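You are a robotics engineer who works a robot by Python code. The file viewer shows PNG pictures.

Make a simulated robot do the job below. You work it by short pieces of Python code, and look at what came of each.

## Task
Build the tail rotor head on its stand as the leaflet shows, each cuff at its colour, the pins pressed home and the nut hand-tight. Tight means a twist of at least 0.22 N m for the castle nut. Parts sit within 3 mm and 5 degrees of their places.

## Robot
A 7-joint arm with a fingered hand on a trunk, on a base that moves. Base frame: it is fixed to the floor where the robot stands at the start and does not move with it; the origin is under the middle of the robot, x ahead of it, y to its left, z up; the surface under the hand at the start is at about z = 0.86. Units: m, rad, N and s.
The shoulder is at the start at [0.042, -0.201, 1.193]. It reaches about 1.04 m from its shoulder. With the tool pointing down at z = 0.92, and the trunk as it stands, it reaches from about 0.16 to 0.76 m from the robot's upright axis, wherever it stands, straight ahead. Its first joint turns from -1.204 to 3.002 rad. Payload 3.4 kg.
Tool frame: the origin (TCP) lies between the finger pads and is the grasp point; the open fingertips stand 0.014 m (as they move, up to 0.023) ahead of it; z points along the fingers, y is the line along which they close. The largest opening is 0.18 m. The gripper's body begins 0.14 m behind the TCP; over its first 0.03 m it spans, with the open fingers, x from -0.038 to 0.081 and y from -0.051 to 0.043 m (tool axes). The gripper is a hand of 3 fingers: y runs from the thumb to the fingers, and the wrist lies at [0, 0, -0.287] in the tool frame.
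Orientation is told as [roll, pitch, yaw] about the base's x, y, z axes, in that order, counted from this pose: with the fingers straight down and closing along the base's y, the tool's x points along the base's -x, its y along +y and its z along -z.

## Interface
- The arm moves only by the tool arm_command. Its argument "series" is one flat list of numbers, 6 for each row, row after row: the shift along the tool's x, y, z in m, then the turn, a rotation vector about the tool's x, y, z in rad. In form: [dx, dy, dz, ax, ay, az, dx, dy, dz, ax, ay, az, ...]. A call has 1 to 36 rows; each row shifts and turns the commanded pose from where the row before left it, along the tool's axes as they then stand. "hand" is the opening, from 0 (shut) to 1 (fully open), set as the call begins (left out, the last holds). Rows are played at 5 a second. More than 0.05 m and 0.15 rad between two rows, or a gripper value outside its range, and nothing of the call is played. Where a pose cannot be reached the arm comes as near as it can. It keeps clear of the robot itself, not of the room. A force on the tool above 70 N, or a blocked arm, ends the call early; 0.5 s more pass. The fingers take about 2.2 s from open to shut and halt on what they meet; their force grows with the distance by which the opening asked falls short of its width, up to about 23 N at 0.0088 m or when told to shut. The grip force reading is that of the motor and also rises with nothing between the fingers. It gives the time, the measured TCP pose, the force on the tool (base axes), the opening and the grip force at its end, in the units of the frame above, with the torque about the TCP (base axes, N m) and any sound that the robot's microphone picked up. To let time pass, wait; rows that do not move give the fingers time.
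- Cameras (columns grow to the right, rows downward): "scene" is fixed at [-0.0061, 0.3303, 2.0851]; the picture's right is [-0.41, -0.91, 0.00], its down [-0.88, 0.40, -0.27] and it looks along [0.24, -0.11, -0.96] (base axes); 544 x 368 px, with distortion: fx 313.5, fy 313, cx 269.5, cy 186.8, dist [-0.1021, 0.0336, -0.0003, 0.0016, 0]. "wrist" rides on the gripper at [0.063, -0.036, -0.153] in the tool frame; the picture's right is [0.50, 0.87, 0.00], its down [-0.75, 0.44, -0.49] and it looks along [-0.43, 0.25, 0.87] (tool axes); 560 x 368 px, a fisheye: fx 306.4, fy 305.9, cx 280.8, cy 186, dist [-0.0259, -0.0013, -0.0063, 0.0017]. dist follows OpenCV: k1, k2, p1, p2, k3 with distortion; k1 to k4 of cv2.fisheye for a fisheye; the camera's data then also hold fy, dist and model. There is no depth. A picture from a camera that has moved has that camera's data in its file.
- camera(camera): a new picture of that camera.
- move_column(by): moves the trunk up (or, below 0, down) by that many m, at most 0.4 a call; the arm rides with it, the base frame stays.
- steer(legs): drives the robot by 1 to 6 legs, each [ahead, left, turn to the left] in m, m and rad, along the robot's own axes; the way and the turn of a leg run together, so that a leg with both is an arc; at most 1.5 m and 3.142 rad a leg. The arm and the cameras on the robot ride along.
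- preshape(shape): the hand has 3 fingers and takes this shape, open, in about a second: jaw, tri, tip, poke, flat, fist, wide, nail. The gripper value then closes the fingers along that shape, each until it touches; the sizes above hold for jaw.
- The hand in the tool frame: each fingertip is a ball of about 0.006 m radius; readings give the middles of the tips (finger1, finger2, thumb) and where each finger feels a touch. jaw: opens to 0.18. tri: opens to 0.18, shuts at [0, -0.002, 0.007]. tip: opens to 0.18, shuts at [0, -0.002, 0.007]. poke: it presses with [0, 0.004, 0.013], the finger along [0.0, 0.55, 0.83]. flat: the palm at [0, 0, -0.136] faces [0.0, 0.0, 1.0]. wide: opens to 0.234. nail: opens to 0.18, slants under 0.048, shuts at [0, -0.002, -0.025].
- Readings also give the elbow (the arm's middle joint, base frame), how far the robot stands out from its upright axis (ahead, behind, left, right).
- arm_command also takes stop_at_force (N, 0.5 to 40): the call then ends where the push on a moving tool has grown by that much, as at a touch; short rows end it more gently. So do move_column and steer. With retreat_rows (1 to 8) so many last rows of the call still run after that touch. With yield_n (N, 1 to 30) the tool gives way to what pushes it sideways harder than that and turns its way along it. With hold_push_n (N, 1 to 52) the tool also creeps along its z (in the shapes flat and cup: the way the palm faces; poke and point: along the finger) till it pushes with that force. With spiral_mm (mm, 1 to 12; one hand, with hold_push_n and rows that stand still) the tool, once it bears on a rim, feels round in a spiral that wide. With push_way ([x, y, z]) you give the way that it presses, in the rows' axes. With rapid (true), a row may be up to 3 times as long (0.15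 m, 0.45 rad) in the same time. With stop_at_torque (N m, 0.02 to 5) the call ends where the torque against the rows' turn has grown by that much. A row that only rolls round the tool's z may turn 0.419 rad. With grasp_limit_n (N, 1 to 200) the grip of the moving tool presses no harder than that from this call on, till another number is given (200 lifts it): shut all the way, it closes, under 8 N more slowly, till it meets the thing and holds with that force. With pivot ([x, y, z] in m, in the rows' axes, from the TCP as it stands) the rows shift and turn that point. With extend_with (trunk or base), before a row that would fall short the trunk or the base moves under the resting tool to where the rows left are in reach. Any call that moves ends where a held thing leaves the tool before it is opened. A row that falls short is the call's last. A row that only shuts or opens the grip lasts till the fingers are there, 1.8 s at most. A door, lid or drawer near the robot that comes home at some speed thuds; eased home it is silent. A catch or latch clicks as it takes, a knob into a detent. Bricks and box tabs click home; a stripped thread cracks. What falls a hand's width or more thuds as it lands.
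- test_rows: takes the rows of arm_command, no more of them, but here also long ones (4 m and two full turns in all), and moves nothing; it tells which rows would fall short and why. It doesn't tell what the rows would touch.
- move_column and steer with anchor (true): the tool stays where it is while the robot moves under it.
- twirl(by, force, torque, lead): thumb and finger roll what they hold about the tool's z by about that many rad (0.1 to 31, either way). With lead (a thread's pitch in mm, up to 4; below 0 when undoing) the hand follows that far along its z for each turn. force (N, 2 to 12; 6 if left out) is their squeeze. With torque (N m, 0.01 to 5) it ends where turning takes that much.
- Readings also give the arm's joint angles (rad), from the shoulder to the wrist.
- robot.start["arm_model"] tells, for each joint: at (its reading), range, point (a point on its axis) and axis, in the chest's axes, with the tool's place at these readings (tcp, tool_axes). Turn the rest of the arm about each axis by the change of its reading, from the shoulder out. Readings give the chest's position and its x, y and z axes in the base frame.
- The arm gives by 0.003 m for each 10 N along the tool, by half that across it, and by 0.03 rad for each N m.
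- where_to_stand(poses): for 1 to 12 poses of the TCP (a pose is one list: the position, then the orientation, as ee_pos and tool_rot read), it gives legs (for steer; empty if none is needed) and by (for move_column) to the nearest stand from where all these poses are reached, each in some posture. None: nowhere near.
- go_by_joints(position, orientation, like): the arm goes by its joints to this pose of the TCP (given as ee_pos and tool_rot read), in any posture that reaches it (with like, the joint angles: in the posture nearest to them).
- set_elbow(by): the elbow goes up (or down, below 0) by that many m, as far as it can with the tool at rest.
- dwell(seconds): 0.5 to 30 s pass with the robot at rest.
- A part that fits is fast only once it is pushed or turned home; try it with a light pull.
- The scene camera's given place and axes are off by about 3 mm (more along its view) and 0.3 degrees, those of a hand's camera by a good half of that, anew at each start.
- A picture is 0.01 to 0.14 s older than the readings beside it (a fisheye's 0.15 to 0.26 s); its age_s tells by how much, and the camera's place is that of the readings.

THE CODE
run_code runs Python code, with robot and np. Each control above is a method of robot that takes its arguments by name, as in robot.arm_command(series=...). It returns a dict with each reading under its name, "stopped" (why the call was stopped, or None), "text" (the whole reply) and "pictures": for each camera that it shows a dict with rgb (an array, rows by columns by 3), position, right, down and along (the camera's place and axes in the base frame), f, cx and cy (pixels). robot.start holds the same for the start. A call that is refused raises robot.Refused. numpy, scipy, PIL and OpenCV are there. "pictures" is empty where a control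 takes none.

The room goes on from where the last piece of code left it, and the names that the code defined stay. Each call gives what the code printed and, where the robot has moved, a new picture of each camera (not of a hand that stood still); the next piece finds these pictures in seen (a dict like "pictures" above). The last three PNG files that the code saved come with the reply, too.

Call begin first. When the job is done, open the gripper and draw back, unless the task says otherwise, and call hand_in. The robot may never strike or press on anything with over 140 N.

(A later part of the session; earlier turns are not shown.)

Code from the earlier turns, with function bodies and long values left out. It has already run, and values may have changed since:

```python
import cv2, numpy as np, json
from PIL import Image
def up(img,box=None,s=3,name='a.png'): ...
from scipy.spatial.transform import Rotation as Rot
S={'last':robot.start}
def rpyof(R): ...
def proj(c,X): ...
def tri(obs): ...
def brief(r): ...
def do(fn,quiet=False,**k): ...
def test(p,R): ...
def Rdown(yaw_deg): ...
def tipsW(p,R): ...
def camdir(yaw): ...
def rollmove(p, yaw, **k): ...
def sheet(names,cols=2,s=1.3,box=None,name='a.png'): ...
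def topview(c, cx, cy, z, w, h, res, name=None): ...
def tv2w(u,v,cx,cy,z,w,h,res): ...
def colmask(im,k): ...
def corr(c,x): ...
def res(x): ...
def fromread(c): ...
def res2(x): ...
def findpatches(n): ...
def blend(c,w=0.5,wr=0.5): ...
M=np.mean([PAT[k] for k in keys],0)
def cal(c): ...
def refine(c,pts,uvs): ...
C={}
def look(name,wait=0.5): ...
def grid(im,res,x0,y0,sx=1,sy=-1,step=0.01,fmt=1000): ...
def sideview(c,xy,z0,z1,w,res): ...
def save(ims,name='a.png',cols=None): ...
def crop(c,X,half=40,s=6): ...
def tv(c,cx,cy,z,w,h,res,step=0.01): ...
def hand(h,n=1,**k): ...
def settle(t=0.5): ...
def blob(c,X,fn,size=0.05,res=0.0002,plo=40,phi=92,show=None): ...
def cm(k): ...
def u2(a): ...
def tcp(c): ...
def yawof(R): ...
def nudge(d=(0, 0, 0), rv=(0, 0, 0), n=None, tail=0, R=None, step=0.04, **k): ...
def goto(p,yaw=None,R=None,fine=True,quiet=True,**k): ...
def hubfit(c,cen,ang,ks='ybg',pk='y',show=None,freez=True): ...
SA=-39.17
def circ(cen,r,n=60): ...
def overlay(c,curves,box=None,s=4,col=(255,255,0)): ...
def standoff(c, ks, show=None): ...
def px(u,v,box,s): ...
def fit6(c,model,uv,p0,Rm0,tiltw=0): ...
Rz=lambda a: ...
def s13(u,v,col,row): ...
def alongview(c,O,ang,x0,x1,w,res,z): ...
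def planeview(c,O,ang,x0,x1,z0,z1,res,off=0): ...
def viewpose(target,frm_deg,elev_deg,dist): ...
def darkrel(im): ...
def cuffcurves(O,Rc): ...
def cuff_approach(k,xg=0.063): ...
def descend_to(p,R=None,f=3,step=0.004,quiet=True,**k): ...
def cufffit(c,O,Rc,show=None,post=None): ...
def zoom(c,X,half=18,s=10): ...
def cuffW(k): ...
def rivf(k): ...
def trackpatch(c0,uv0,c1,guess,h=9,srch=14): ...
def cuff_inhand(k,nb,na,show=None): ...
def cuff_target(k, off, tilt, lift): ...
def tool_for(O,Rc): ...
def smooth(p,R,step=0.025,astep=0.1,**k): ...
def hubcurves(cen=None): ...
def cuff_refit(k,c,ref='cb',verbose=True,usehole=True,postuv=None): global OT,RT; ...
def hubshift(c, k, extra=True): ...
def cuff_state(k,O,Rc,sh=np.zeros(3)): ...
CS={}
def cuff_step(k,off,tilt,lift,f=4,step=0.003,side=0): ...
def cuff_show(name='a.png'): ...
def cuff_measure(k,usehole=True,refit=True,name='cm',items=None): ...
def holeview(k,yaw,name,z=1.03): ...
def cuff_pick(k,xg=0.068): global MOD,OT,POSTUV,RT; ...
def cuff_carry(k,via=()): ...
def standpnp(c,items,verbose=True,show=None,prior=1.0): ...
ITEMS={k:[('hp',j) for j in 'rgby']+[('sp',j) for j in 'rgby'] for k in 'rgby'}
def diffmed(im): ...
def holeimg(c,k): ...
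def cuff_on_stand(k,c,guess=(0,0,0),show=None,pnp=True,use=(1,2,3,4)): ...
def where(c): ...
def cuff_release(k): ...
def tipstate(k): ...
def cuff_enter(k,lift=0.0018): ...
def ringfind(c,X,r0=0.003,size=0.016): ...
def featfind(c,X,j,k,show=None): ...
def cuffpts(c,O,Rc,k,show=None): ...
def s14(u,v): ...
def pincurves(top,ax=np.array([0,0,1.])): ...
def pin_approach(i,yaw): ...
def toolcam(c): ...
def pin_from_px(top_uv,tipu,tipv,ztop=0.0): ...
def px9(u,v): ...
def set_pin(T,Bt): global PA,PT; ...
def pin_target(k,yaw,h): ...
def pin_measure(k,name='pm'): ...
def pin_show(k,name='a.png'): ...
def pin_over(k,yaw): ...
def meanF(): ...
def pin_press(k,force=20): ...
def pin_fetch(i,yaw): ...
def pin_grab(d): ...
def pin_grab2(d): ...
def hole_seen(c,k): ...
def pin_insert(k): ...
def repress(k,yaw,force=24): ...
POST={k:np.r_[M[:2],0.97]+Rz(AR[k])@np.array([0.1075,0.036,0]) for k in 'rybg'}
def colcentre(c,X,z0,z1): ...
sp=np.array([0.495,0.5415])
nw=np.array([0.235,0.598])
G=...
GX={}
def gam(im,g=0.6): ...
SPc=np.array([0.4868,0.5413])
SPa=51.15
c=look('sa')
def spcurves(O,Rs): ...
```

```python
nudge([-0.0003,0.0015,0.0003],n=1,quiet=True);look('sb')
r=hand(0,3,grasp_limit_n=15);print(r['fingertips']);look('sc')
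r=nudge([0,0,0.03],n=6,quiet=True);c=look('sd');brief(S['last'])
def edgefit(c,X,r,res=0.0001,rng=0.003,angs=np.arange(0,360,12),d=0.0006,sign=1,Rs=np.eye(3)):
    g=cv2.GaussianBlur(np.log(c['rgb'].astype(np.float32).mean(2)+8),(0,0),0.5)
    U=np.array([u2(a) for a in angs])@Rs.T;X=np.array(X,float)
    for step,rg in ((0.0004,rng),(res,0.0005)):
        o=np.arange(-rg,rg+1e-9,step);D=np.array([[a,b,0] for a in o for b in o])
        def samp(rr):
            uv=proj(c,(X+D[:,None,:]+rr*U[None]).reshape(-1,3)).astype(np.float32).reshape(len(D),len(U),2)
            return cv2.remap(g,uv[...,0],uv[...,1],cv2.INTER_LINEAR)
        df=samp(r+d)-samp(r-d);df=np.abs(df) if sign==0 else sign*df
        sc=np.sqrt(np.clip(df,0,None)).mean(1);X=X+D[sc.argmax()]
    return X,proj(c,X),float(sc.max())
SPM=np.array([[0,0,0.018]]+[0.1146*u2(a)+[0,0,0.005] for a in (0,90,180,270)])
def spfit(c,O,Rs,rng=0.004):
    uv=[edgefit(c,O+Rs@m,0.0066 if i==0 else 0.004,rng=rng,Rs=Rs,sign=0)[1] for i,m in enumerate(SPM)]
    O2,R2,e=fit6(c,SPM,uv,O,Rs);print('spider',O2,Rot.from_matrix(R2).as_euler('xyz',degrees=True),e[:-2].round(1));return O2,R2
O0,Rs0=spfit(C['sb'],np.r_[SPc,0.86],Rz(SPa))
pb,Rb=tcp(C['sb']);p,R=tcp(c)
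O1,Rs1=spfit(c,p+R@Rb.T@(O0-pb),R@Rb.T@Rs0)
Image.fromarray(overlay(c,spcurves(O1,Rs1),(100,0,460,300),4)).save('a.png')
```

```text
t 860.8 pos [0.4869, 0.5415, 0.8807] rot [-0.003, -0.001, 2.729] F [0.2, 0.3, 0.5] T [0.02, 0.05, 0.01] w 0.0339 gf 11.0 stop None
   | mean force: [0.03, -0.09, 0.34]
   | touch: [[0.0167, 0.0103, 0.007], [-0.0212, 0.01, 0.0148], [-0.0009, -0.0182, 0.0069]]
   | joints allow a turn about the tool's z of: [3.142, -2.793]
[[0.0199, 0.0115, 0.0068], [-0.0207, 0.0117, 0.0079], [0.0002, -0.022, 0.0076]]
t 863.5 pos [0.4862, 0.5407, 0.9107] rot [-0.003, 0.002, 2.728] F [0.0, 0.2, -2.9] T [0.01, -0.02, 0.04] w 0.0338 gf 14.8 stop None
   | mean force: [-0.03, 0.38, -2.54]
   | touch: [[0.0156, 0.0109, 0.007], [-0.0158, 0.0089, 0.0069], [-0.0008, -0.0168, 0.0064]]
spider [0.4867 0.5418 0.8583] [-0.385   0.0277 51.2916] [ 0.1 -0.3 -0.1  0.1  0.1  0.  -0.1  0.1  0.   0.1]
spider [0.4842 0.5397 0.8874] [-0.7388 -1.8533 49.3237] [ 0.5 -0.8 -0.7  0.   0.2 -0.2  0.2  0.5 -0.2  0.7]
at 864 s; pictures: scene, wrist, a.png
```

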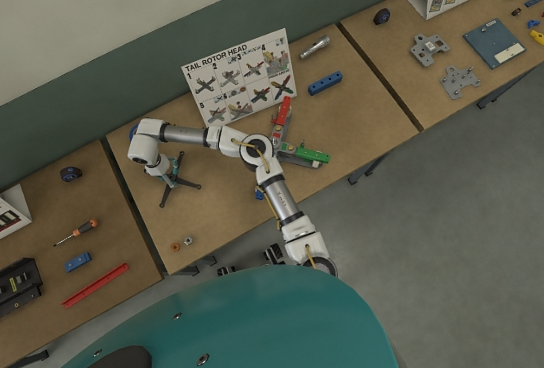

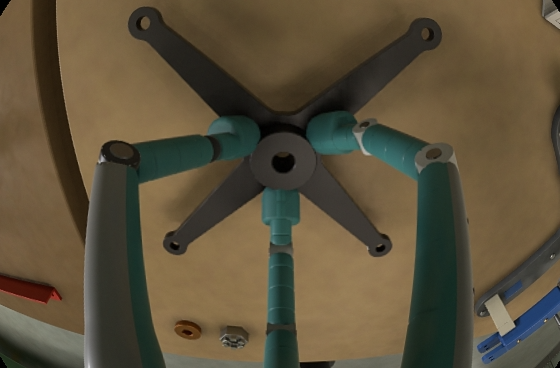

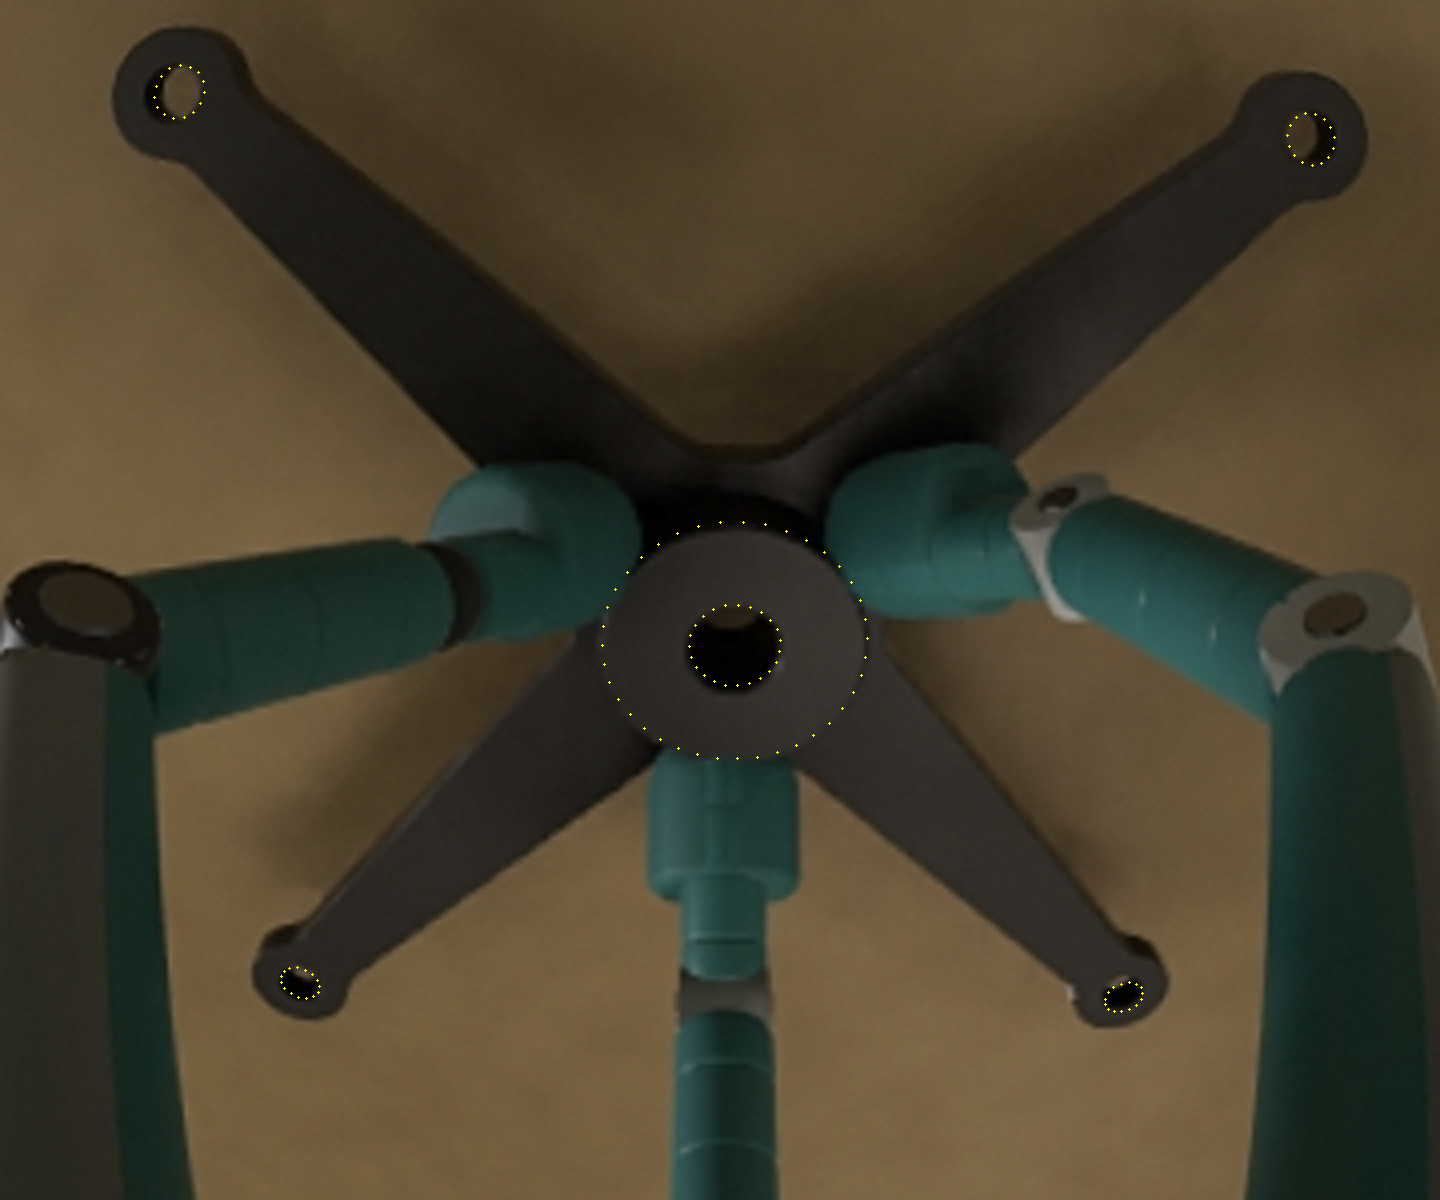

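```python
bx=(100,0)
uvm=[px(735,649,bx,4)]
pred=proj(c,O1+SPM@Rs1.T);picks=[px(174.5,94,bx,4),px(1314,141,bx,4),px(300,984,bx,4),px(1123,997,bx,4)]
for q in pred[1:]: uvm.append(min(picks,key=lambda a:np.linalg.norm(a-q)))
O1,Rs1,e=fit6(c,SPM,uvm,O1,Rs1);print(O1,Rot.from_matrix(Rs1).as_euler('xyz',degrees=True),e.round(1))
ST=R.T@(O1-p);SR=R.T@Rs1;print(ST)
PA0=np.degrees(np.arctan2(0.036,0.1075))+SA+90
def sp_tool(z): Rt=Rz(PA0)@SR.T;return np.r_[M[:2],z]-Rt@ST,Rt
pt,Rt=sp_tool(1.015);print(pt,np.degrees(rpyof(Rt)))
smooth([0.47,0.53,1.0],R,step=0.02);settle()
smooth([0.45,0.50,1.06],R,step=0.02);settle()
smooth([pt[0],pt[1],1.06],Rt,step=0.025);settle()
smooth(pt,Rt);c=standpnp(look('se'),ITEMS['r']);p,R=tcp(c)
def postcurves(): return [circ(np.r_[POST[k][:2],z],r_,12) for k in 'rgby' for z,r_ in ((0.972,0.002),(0.959,0.0048))]+[circ([*M[:2],1.004],0.005,20)]
Image.fromarray(overlay(c,spcurves(p+R@ST,R@SR)+postcurves(),(100,0,460,300),4)).save('a.png')
```

```text
[0.484  0.5397 0.888 ] [-0.9856 -2.3044 49.3543] [-0.   0.2  0.1 -0.   0.  -0.  -0.  -0.  -0.  -0.1  0.  -0. ]
[-0.0008  0.0017  0.023 ]
[0.4354 0.1163 1.0379] [  1.8127  -1.5235 176.3086]
    hp r [5.7 8.5] 263 False
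    hp g [-7.5 11.5] 30 False
    hp b [-5.2 -0.1] 810 False
    hp y [-0.4  0.4] 521 True
    sp r [-10.2 -19.7] 294 False
    sp g [-20.9   9.4] 167 False
    sp b [12.7  2.2] 70 False
    sp y [-23.  -21.3] 21 False
   used ['hpy'] cam shift [ 0.3 -0.3 -0. ] res 0.0
at 876 s; pictures: scene, wrist, a.png
```

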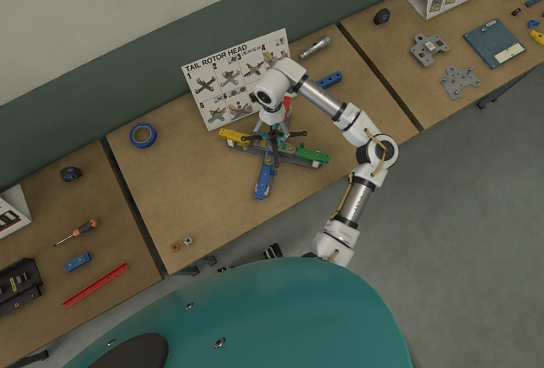

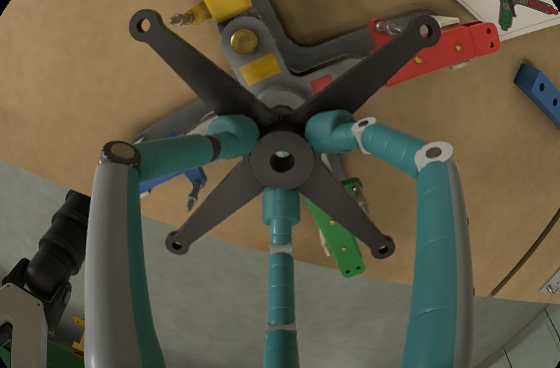

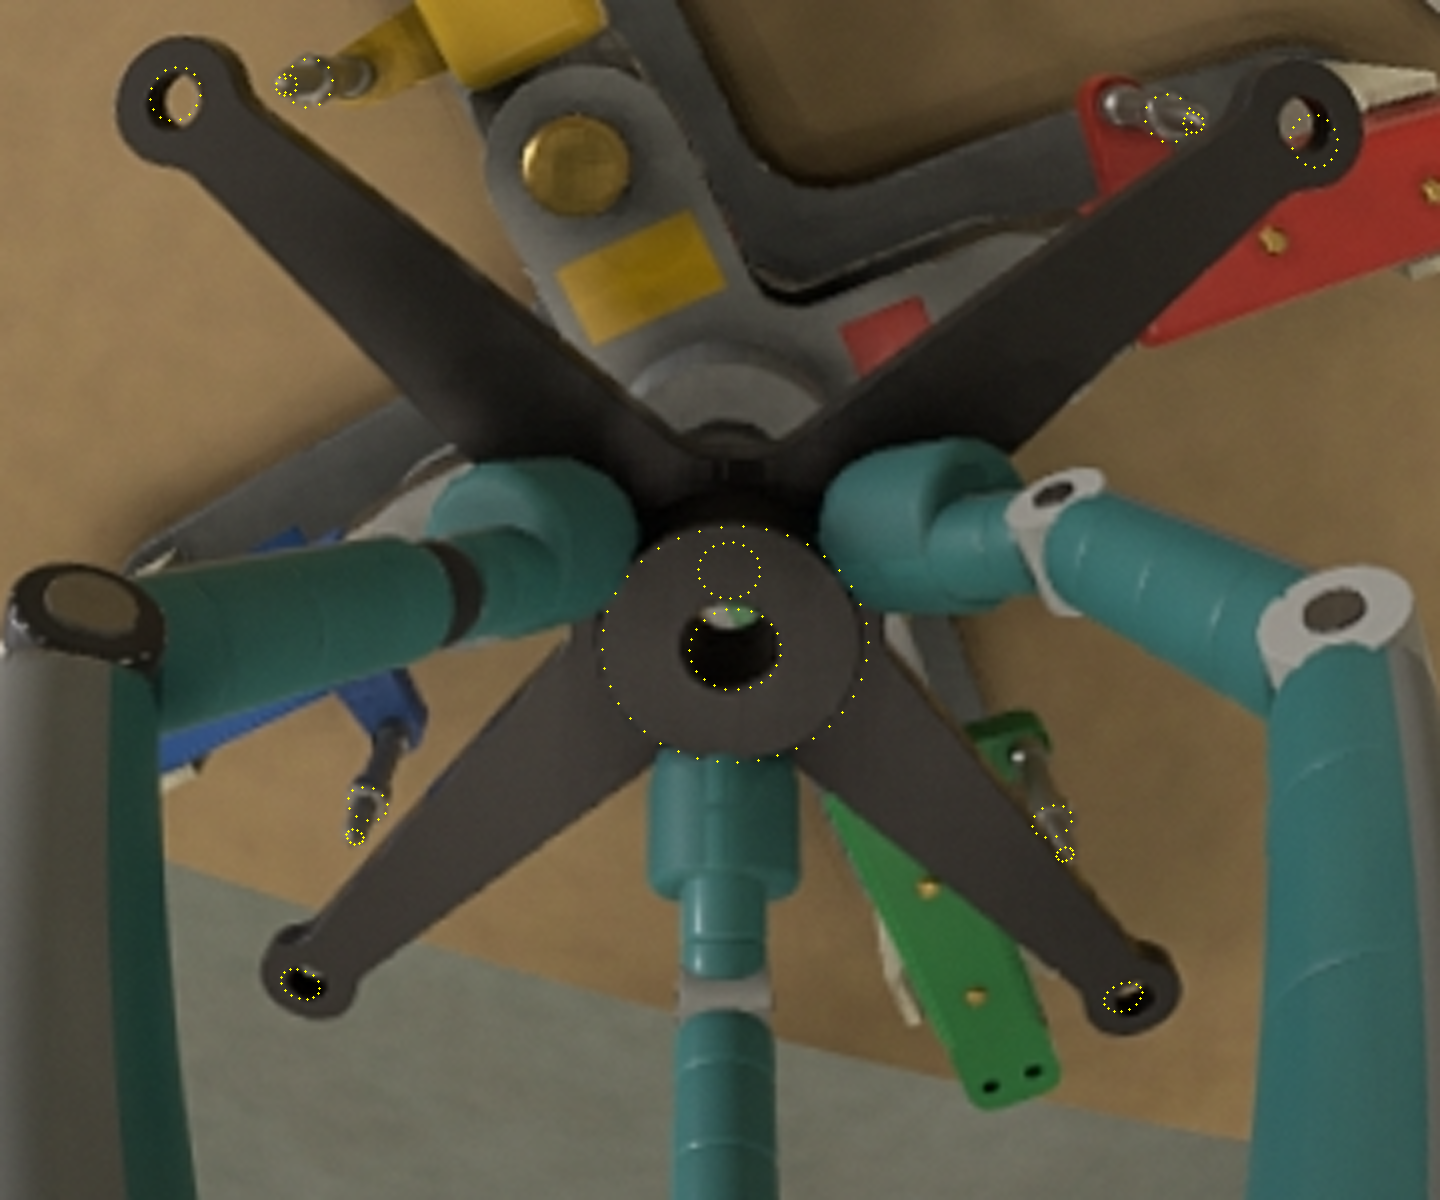

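```python
def sp_manual(c,cen,picks,bx=(100,0),s=4):
    global ST,SR
    p,R=tcp(c);O,Rs=p+R@ST,R@SR;pred=proj(c,O+SPM@Rs.T);picks=[px(*q,bx,s) for q in picks]
    uv=[px(*cen,bx,s)]+[min(picks,key=lambda a:np.linalg.norm(a-q)) for q in pred[1:]]
    O,Rs,e=fit6(c,SPM,uv,O,Rs);ST=R.T@(O-p);SR=R.T@Rs;print('res',np.abs(e).max().round(2));sp_state(c)
def sp_state(c):
    p,R=tcp(c);O,Rs=p+R@ST,R@SR;e=Rot.from_matrix(Rs@Rz(PA0).T).as_rotvec()
    print('spider - mast (mm)',((O-np.r_[M[:2],0])*1e3).round(1),'tilt x,y / turn',np.degrees(e).round(2),'F',meanF());CS.update(c=c)
def sp_step(z,f=4,step=0.003):
    p,R=tcp(CS['c']);pt,Rt=sp_tool(z);d=pt-p;rv=Rot.from_matrix(Rt@R.T).as_rotvec()
    return nudge(d,rv,n=int(max(2,np.ceil(np.linalg.norm(d)/step))),R=R,stop_at_force=f,quiet=True)
def sp_look():
    c=standpnp(look('se'),ITEMS['r'],verbose=False);sp_state(c);p,R=tcp(c)
    Image.fromarray(overlay(c,spcurves(p+R@ST,R@SR)+postcurves(),(100,0,460,300),4)).save('a.png');return c
sp_manual(c,(730,645),[(175,101),(1305,124),(306,985),(1133,1001)])
sp_step(1.008);c=sp_look()
```

```text
res 0.4
spider - mast (mm) [   0.3    0.2 1013.9] tilt x,y / turn [-1.56  0.59  1.17] F [ 0.28  0.14 -2.37]
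   used ['hpy'] cam shift [-0.3 -0.2  0.1] res 0.0
spider - mast (mm) [   0.2   -0.4 1008. ] tilt x,y / turn [-0.25 -0.26  0.02] F [-0.23  0.1  -2.05]
at 879 s; pictures: scene, wrist, a.png
```

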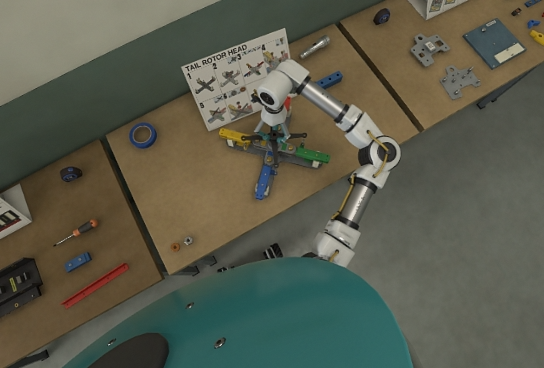

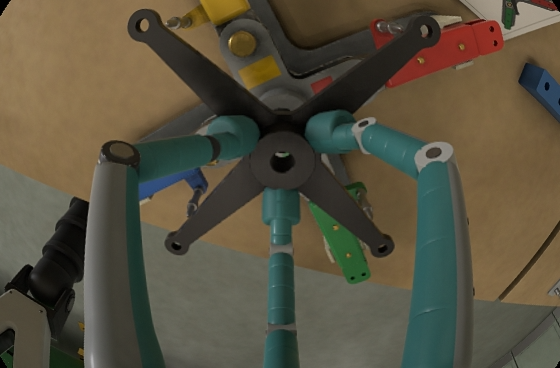

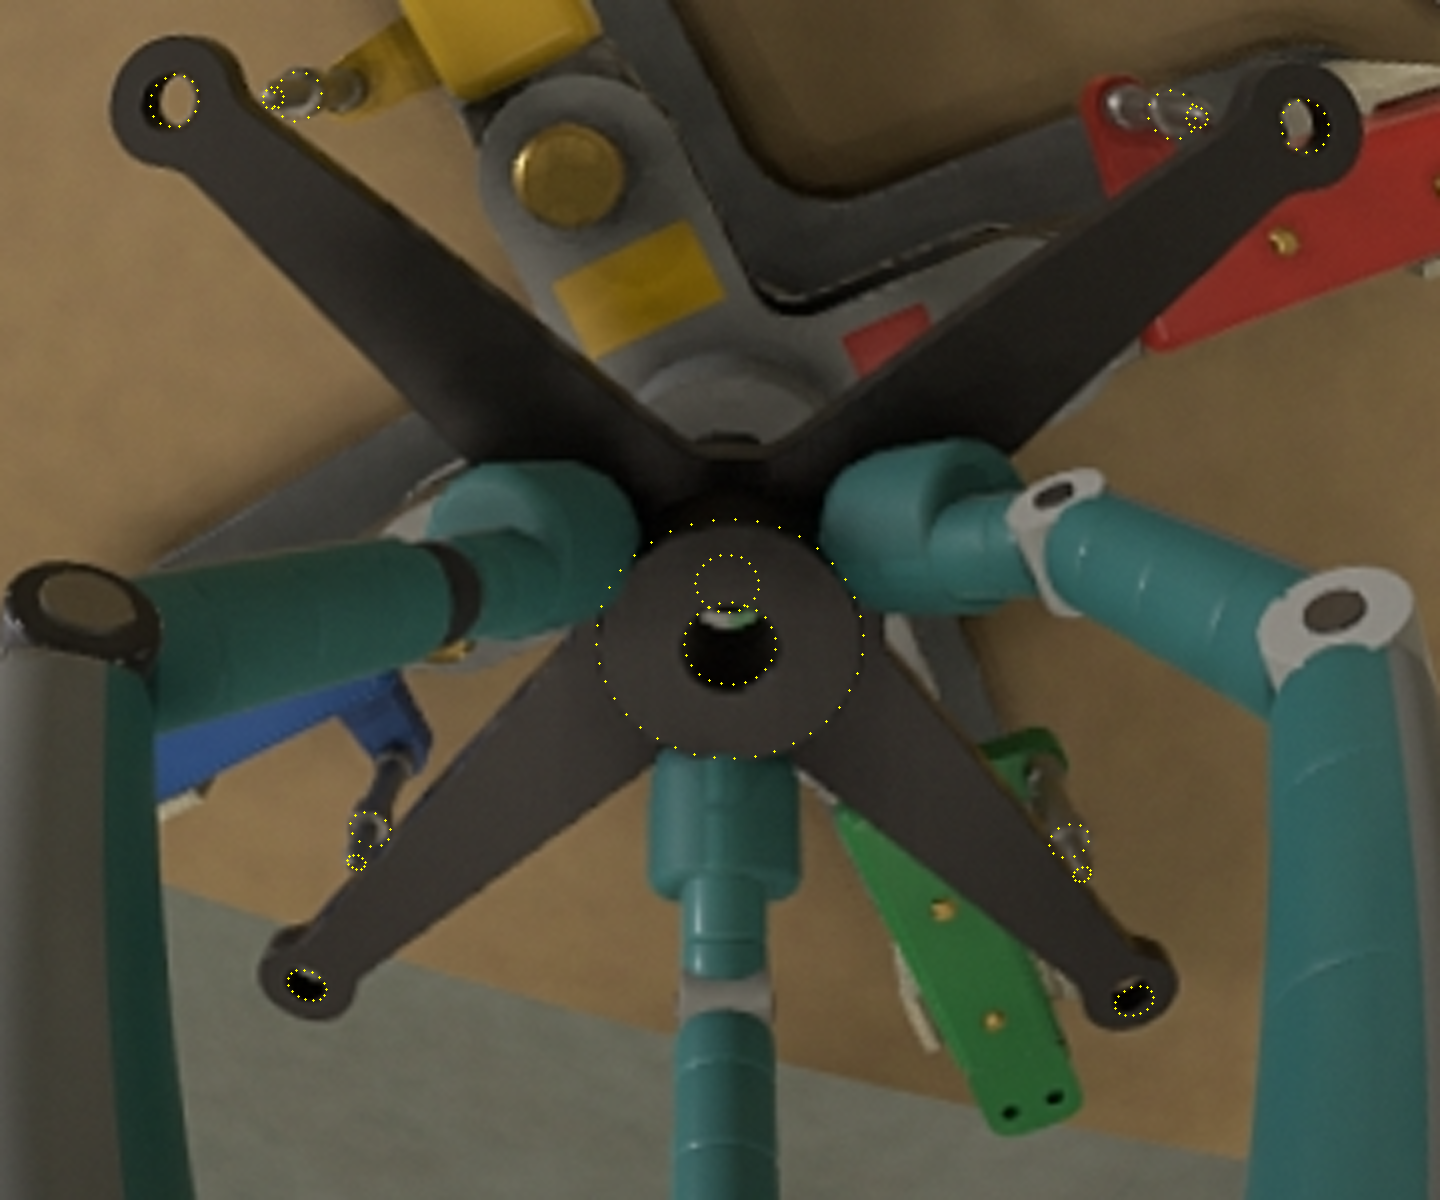

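```python
r=sp_step(0.994,f=3,step=0.0015);c=sp_look()
if not r['stopped']:
    r=sp_step(0.979,f=4,step=0.002);c=sp_look()
```

```text
t 881.2 pos [0.4364, 0.1171, 1.0195] rot [0.003, -0.021, 3.06] F [-1.6, -2.3, -1.9] T [0.02, 0.03, -0.01] w 0.0324 gf 15.2 stop stopped in row 10: the force on the tool changed by as much as was asked; the commanded pose now lies on the row's line, as far along as the tool got
   | touch: [[0.0144, 0.011, 0.0077], [-0.0155, 0.0099, 0.0063], [-0.0008, -0.0159, 0.0056]]
   | joints allow a turn about the tool's z of: [3.84, -1.92]
   | stopped in row 10: the force on the tool changed by as much as was asked; the commanded pose now lies on the row's line, as far along as the tool got
   used ['hpy'] cam shift [-0.5 -0.6  0.1] res 0.0
spider - mast (mm) [  0.4   0.4 996.9] tilt x,y / turn [-0.23  0.02  0.06] F [-1.21 -1.26 -2.86]
at 882 s; pictures: scene, wrist, a.png
```

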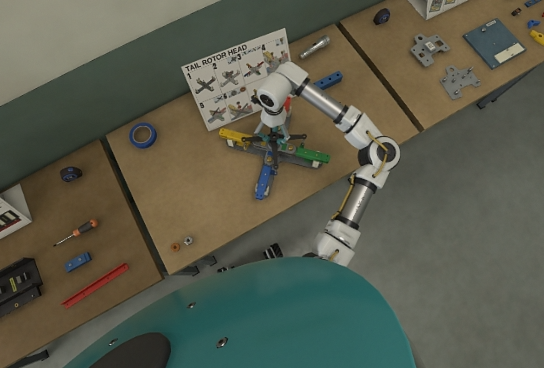

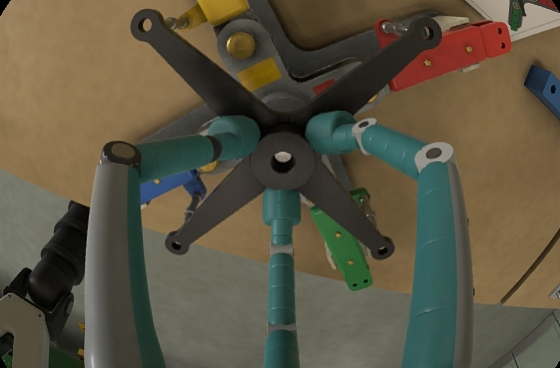

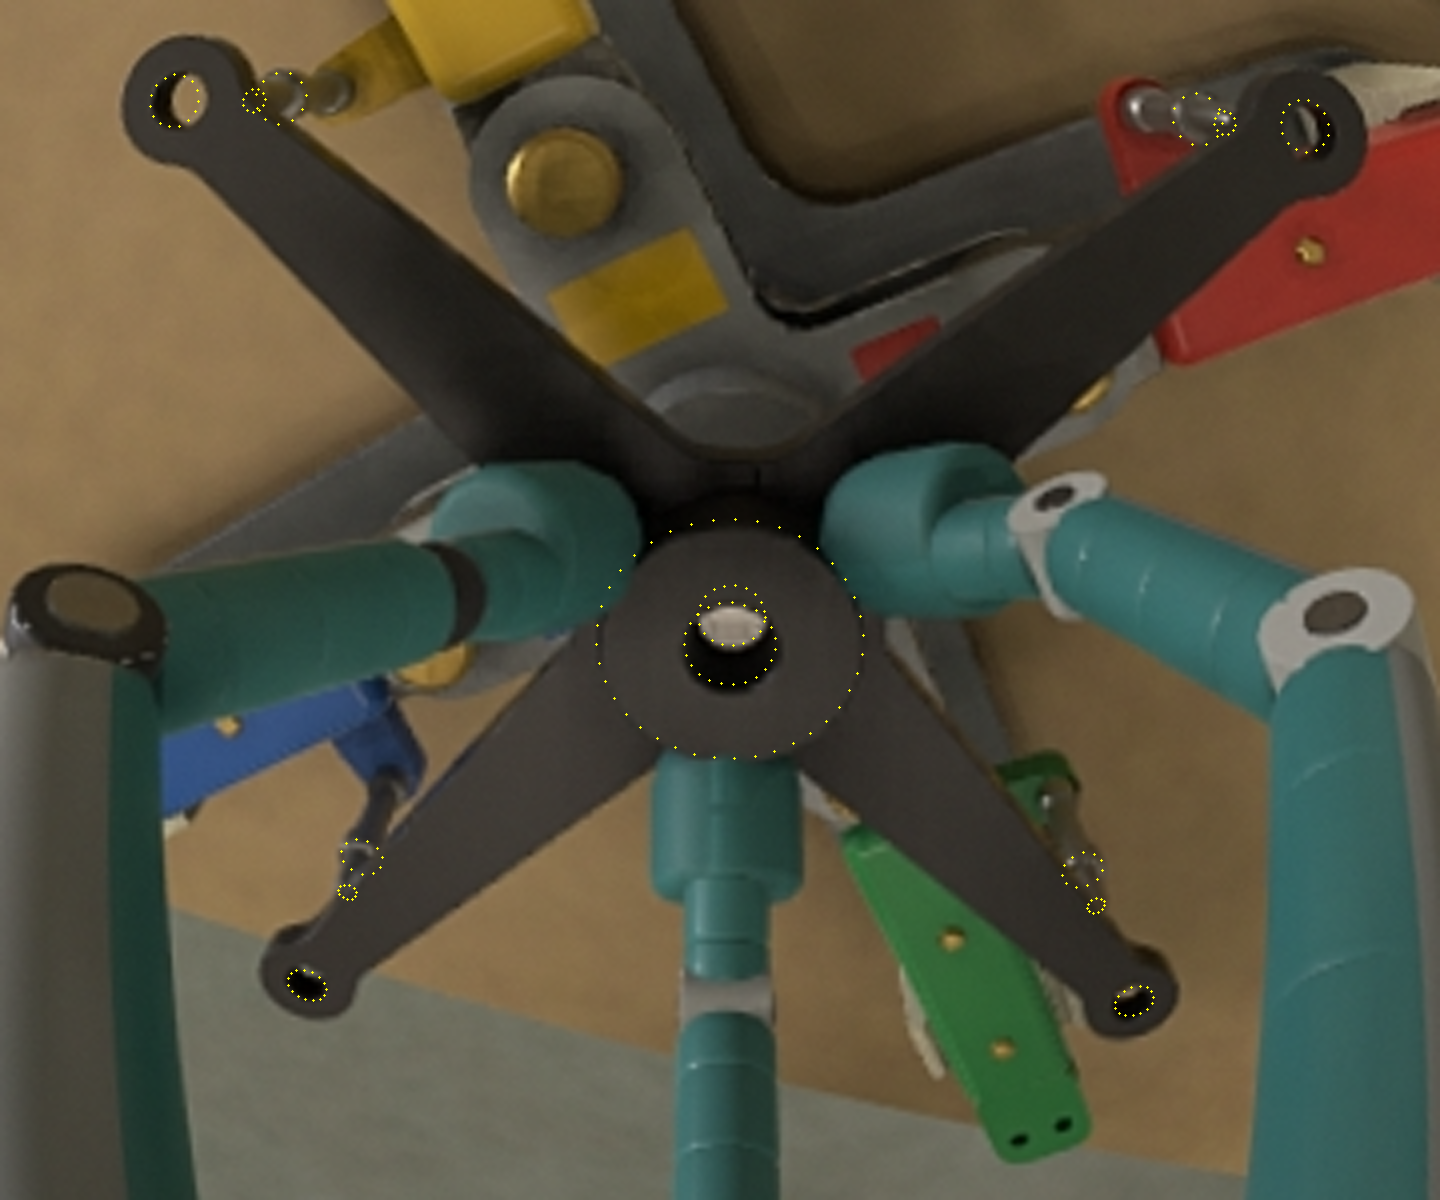

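```python
nudge([-0.0007,-0.0007,0],n=1,quiet=True)
r=nudge([0,0,-0.018],n=9,stop_at_force=5,quiet=True);c=sp_look()
```

```text
no patches
spider - mast (mm) [ -0.6   0.8 978.5] tilt x,y / turn [-0.2  -0.06  0.04] F [ 0.3   0.18 -2.02]
at 886 s; pictures: scene, wrist, a.png
```

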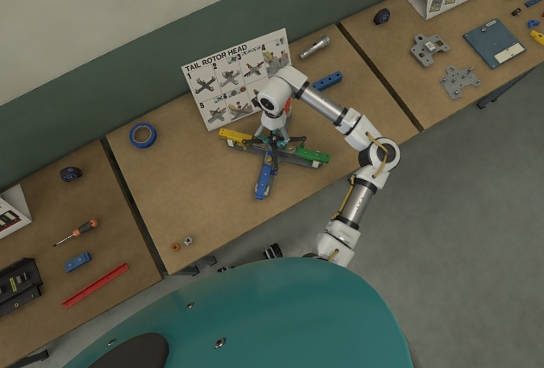

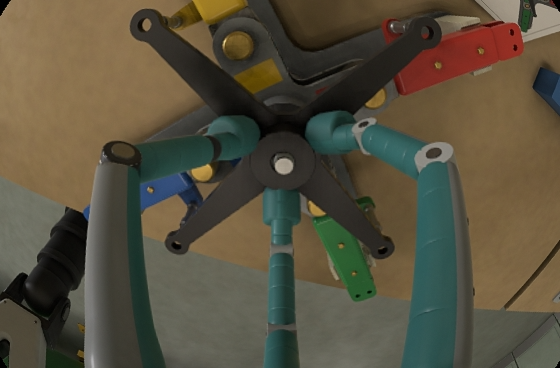

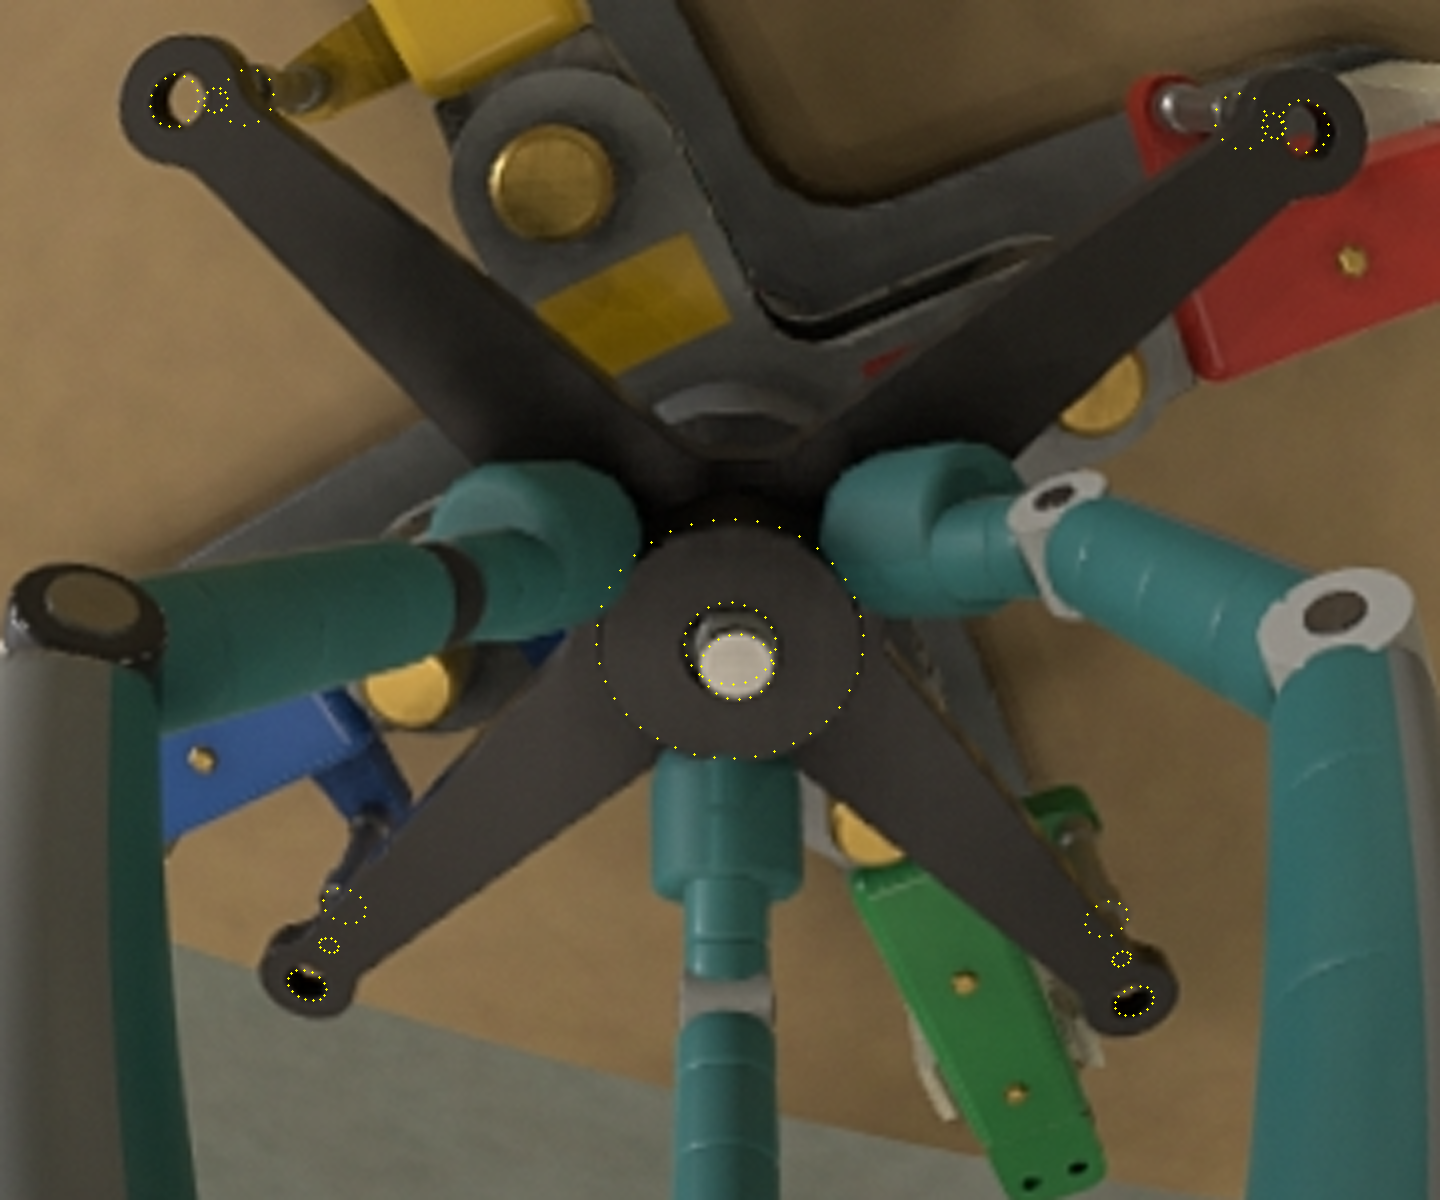

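```python
sp_manual(c,(733,647),[(180,100),(1309,131),(307,985),(1133,1003)])
r=sp_step(0.968,f=4,step=0.0015);c=sp_look()
```

```text
res 0.19
spider - mast (mm) [ -0.8   0.2 978.3] tilt x,y / turn [-0.14 -0.06 -0.23] F [ 0.3   0.18 -2.02]
   no patches
spider - mast (mm) [ -1.1  -0.3 968.8] tilt x,y / turn [ 0.21 -0.04  0.07] F [ 0.   -0.13 -2.28]
at 888 s; pictures: scene, wrist, a.png
```

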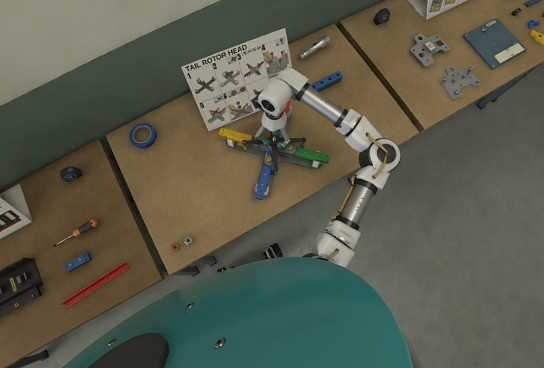

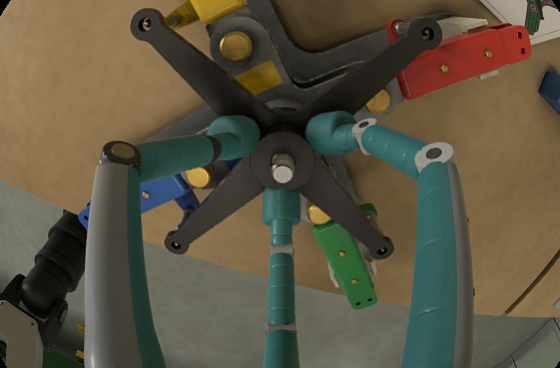

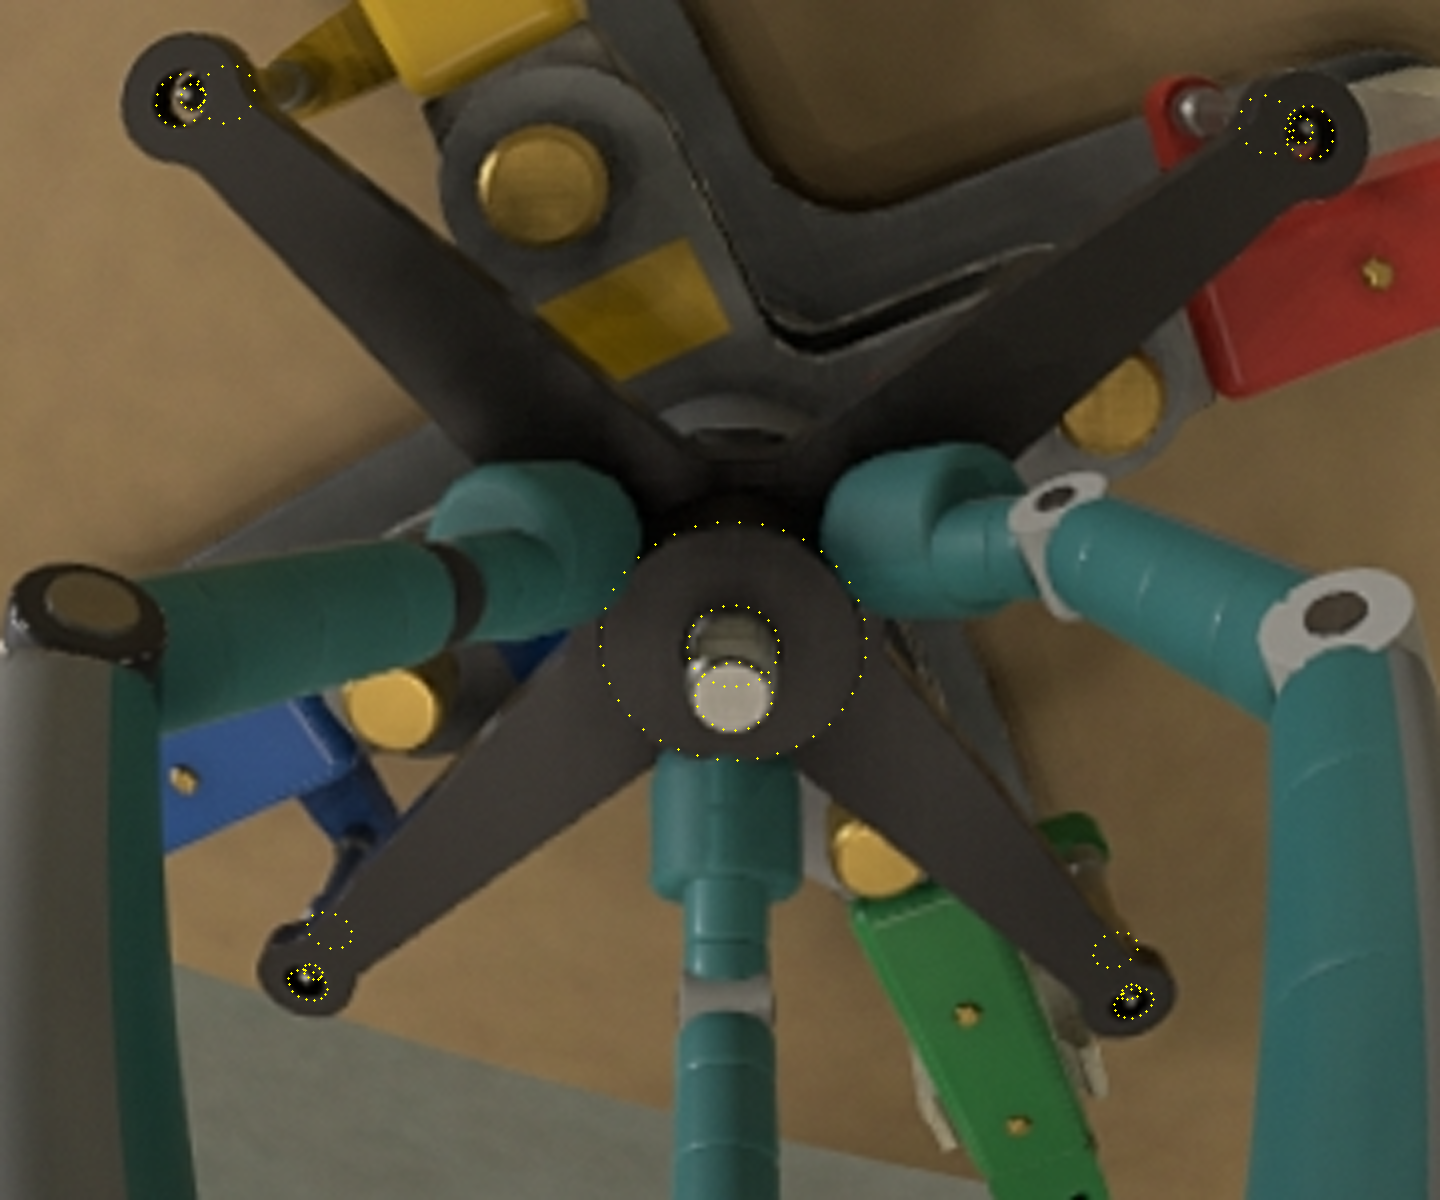

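```python
r=nudge([0.0003,0.0002,-0.014],n=10,stop_at_force=6,quiet=True);c=sp_look()
r=nudge([0,0,-0.002],n=2,quiet=True);c=sp_look()
```

```text
t 890.8 pos [0.4352, 0.1172, 0.983] rot [-0.001, -0.021, 3.066] F [-0.4, 1.5, 0.0] T [0.01, -0.01, 0.0] w 0.0343 gf 14.9 stop stopped in row 10: the force on the tool changed by as much as was asked; the commanded pose now lies on the row's line, as far along as the tool got
   | touch: [[0.0155, 0.0112, 0.0059], [-0.0169, 0.0096, 0.0069], [-0.0016, -0.0167, 0.0061]]
   | joints allow a turn about the tool's z of: [3.84, -1.92]
   | stopped in row 10: the force on the tool changed by as much as was asked; the commanded pose now lies on the row's line, as far along as the tool got
   no patches
spider - mast (mm) [ -0.3   0.4 959.6] tilt x,y / turn [ 0.14 -0.01  0.08] F [ 0.34  0.85 -0.31]
   no patches
spider - mast (mm) [ -0.3   0.5 959.3] tilt x,y / turn [ 0.14 -0.03  0.06] F [ 0.85 -0.91  2.89]
at 893 s; pictures: scene, wrist, a.png
```

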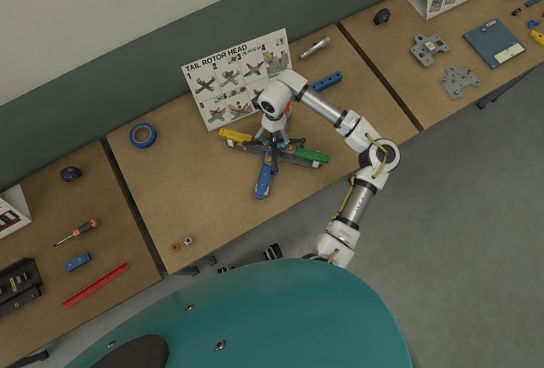

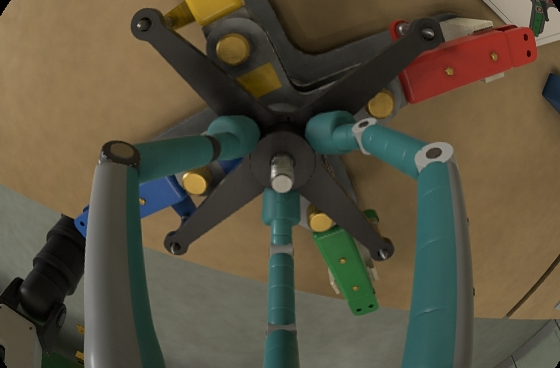

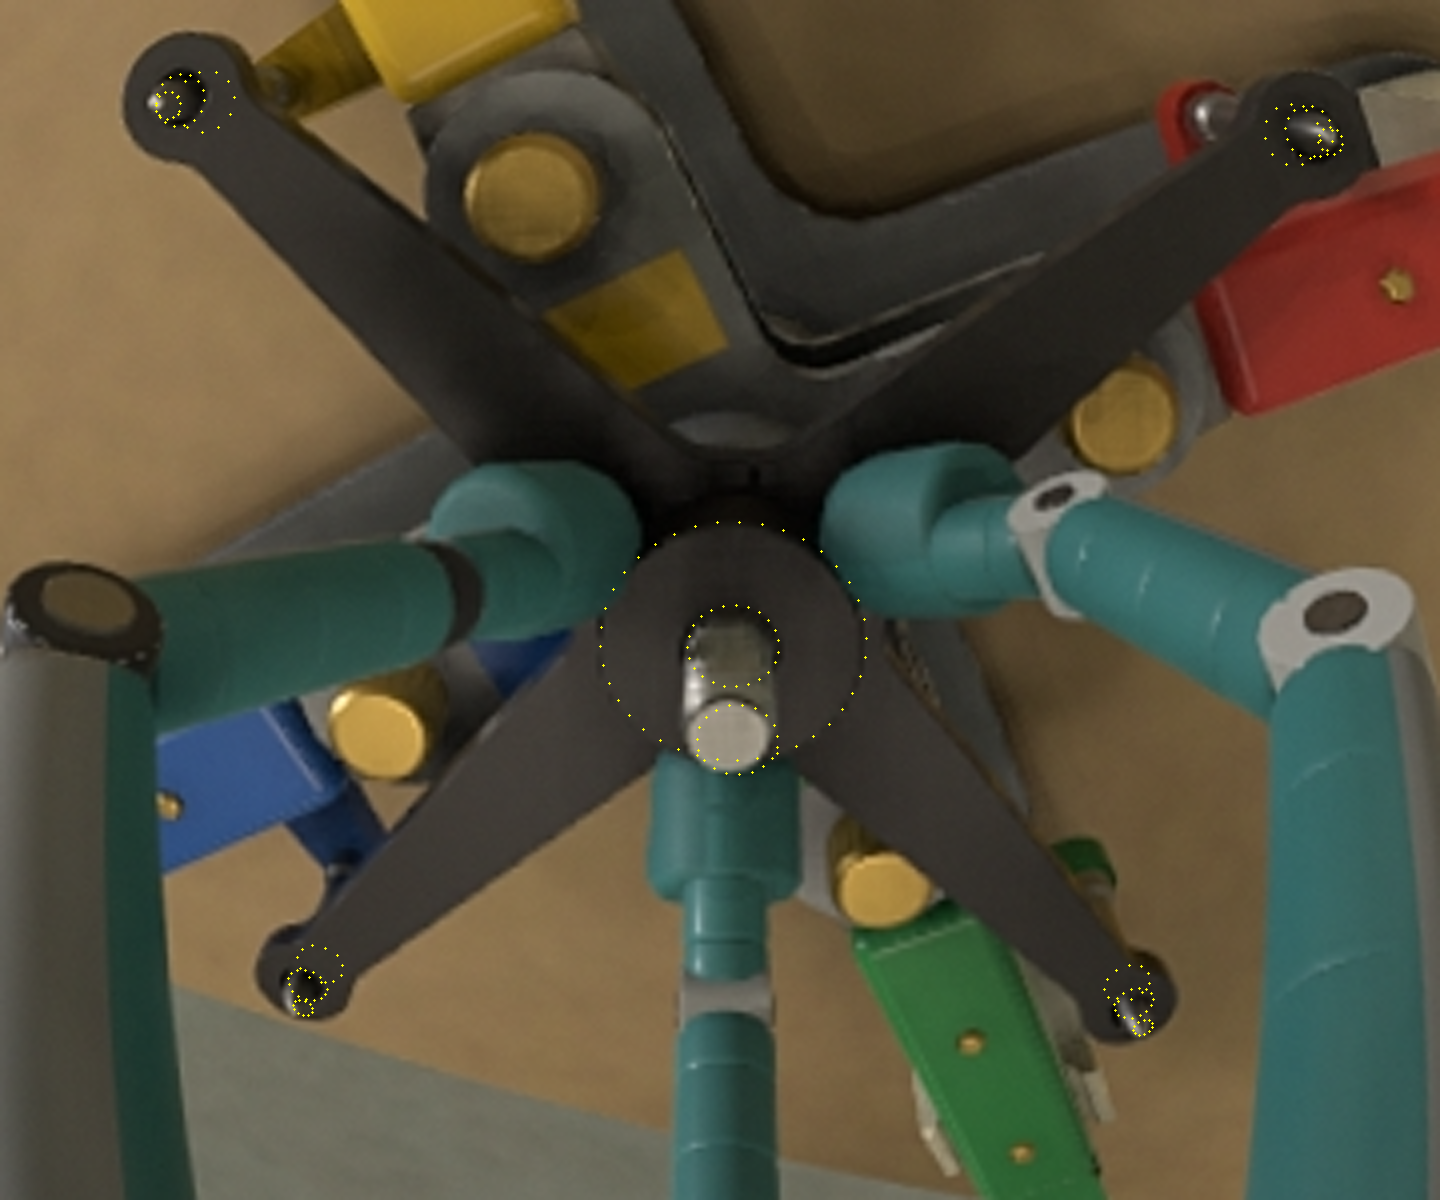

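```python
nudge([0,0,0.0015],n=1,quiet=True)
hand(0.33,2,quiet=True,grasp_limit_n=200);nudge([0,0,0.08],n=5,quiet=True)
hand(0.8,quiet=True);look('sp_done')
W=np.array([0.2302,0.6273,0.865])
goto([0.30,0.45,1.06],183,fine=False)
goto([W[0],W[1],0.95],183,fine=False)
do('preshape',shape='nail',quiet=True);r=hand(0.25,2,quiet=True);print(r['fingertips'],r['grip_width'])
goto([W[0],W[1],0.885],183);c=look('wa',0)
X,uv,sc_=edgefit(c,W,0.017,sign=0);print(X,sc_,tcp(c)[0])
save([overlay(c,[circ(X,0.017),circ(X,0.0067,24)],(170,60,390,260),4)],'a.png');up(C['sp_done']['rgb'],None,2.2,'b.png')
```

```text
[[0.0251, 0.0131, -0.0246], [-0.025, 0.0152, -0.0251], [0.0001, -0.028, -0.0249]] 0.0446
[0.2298 0.6271 0.865 ] 0.6318987011909485 [0.2303 0.6284 0.8851]
at 912 s; pictures: scene, wrist, a.png, b.png
```

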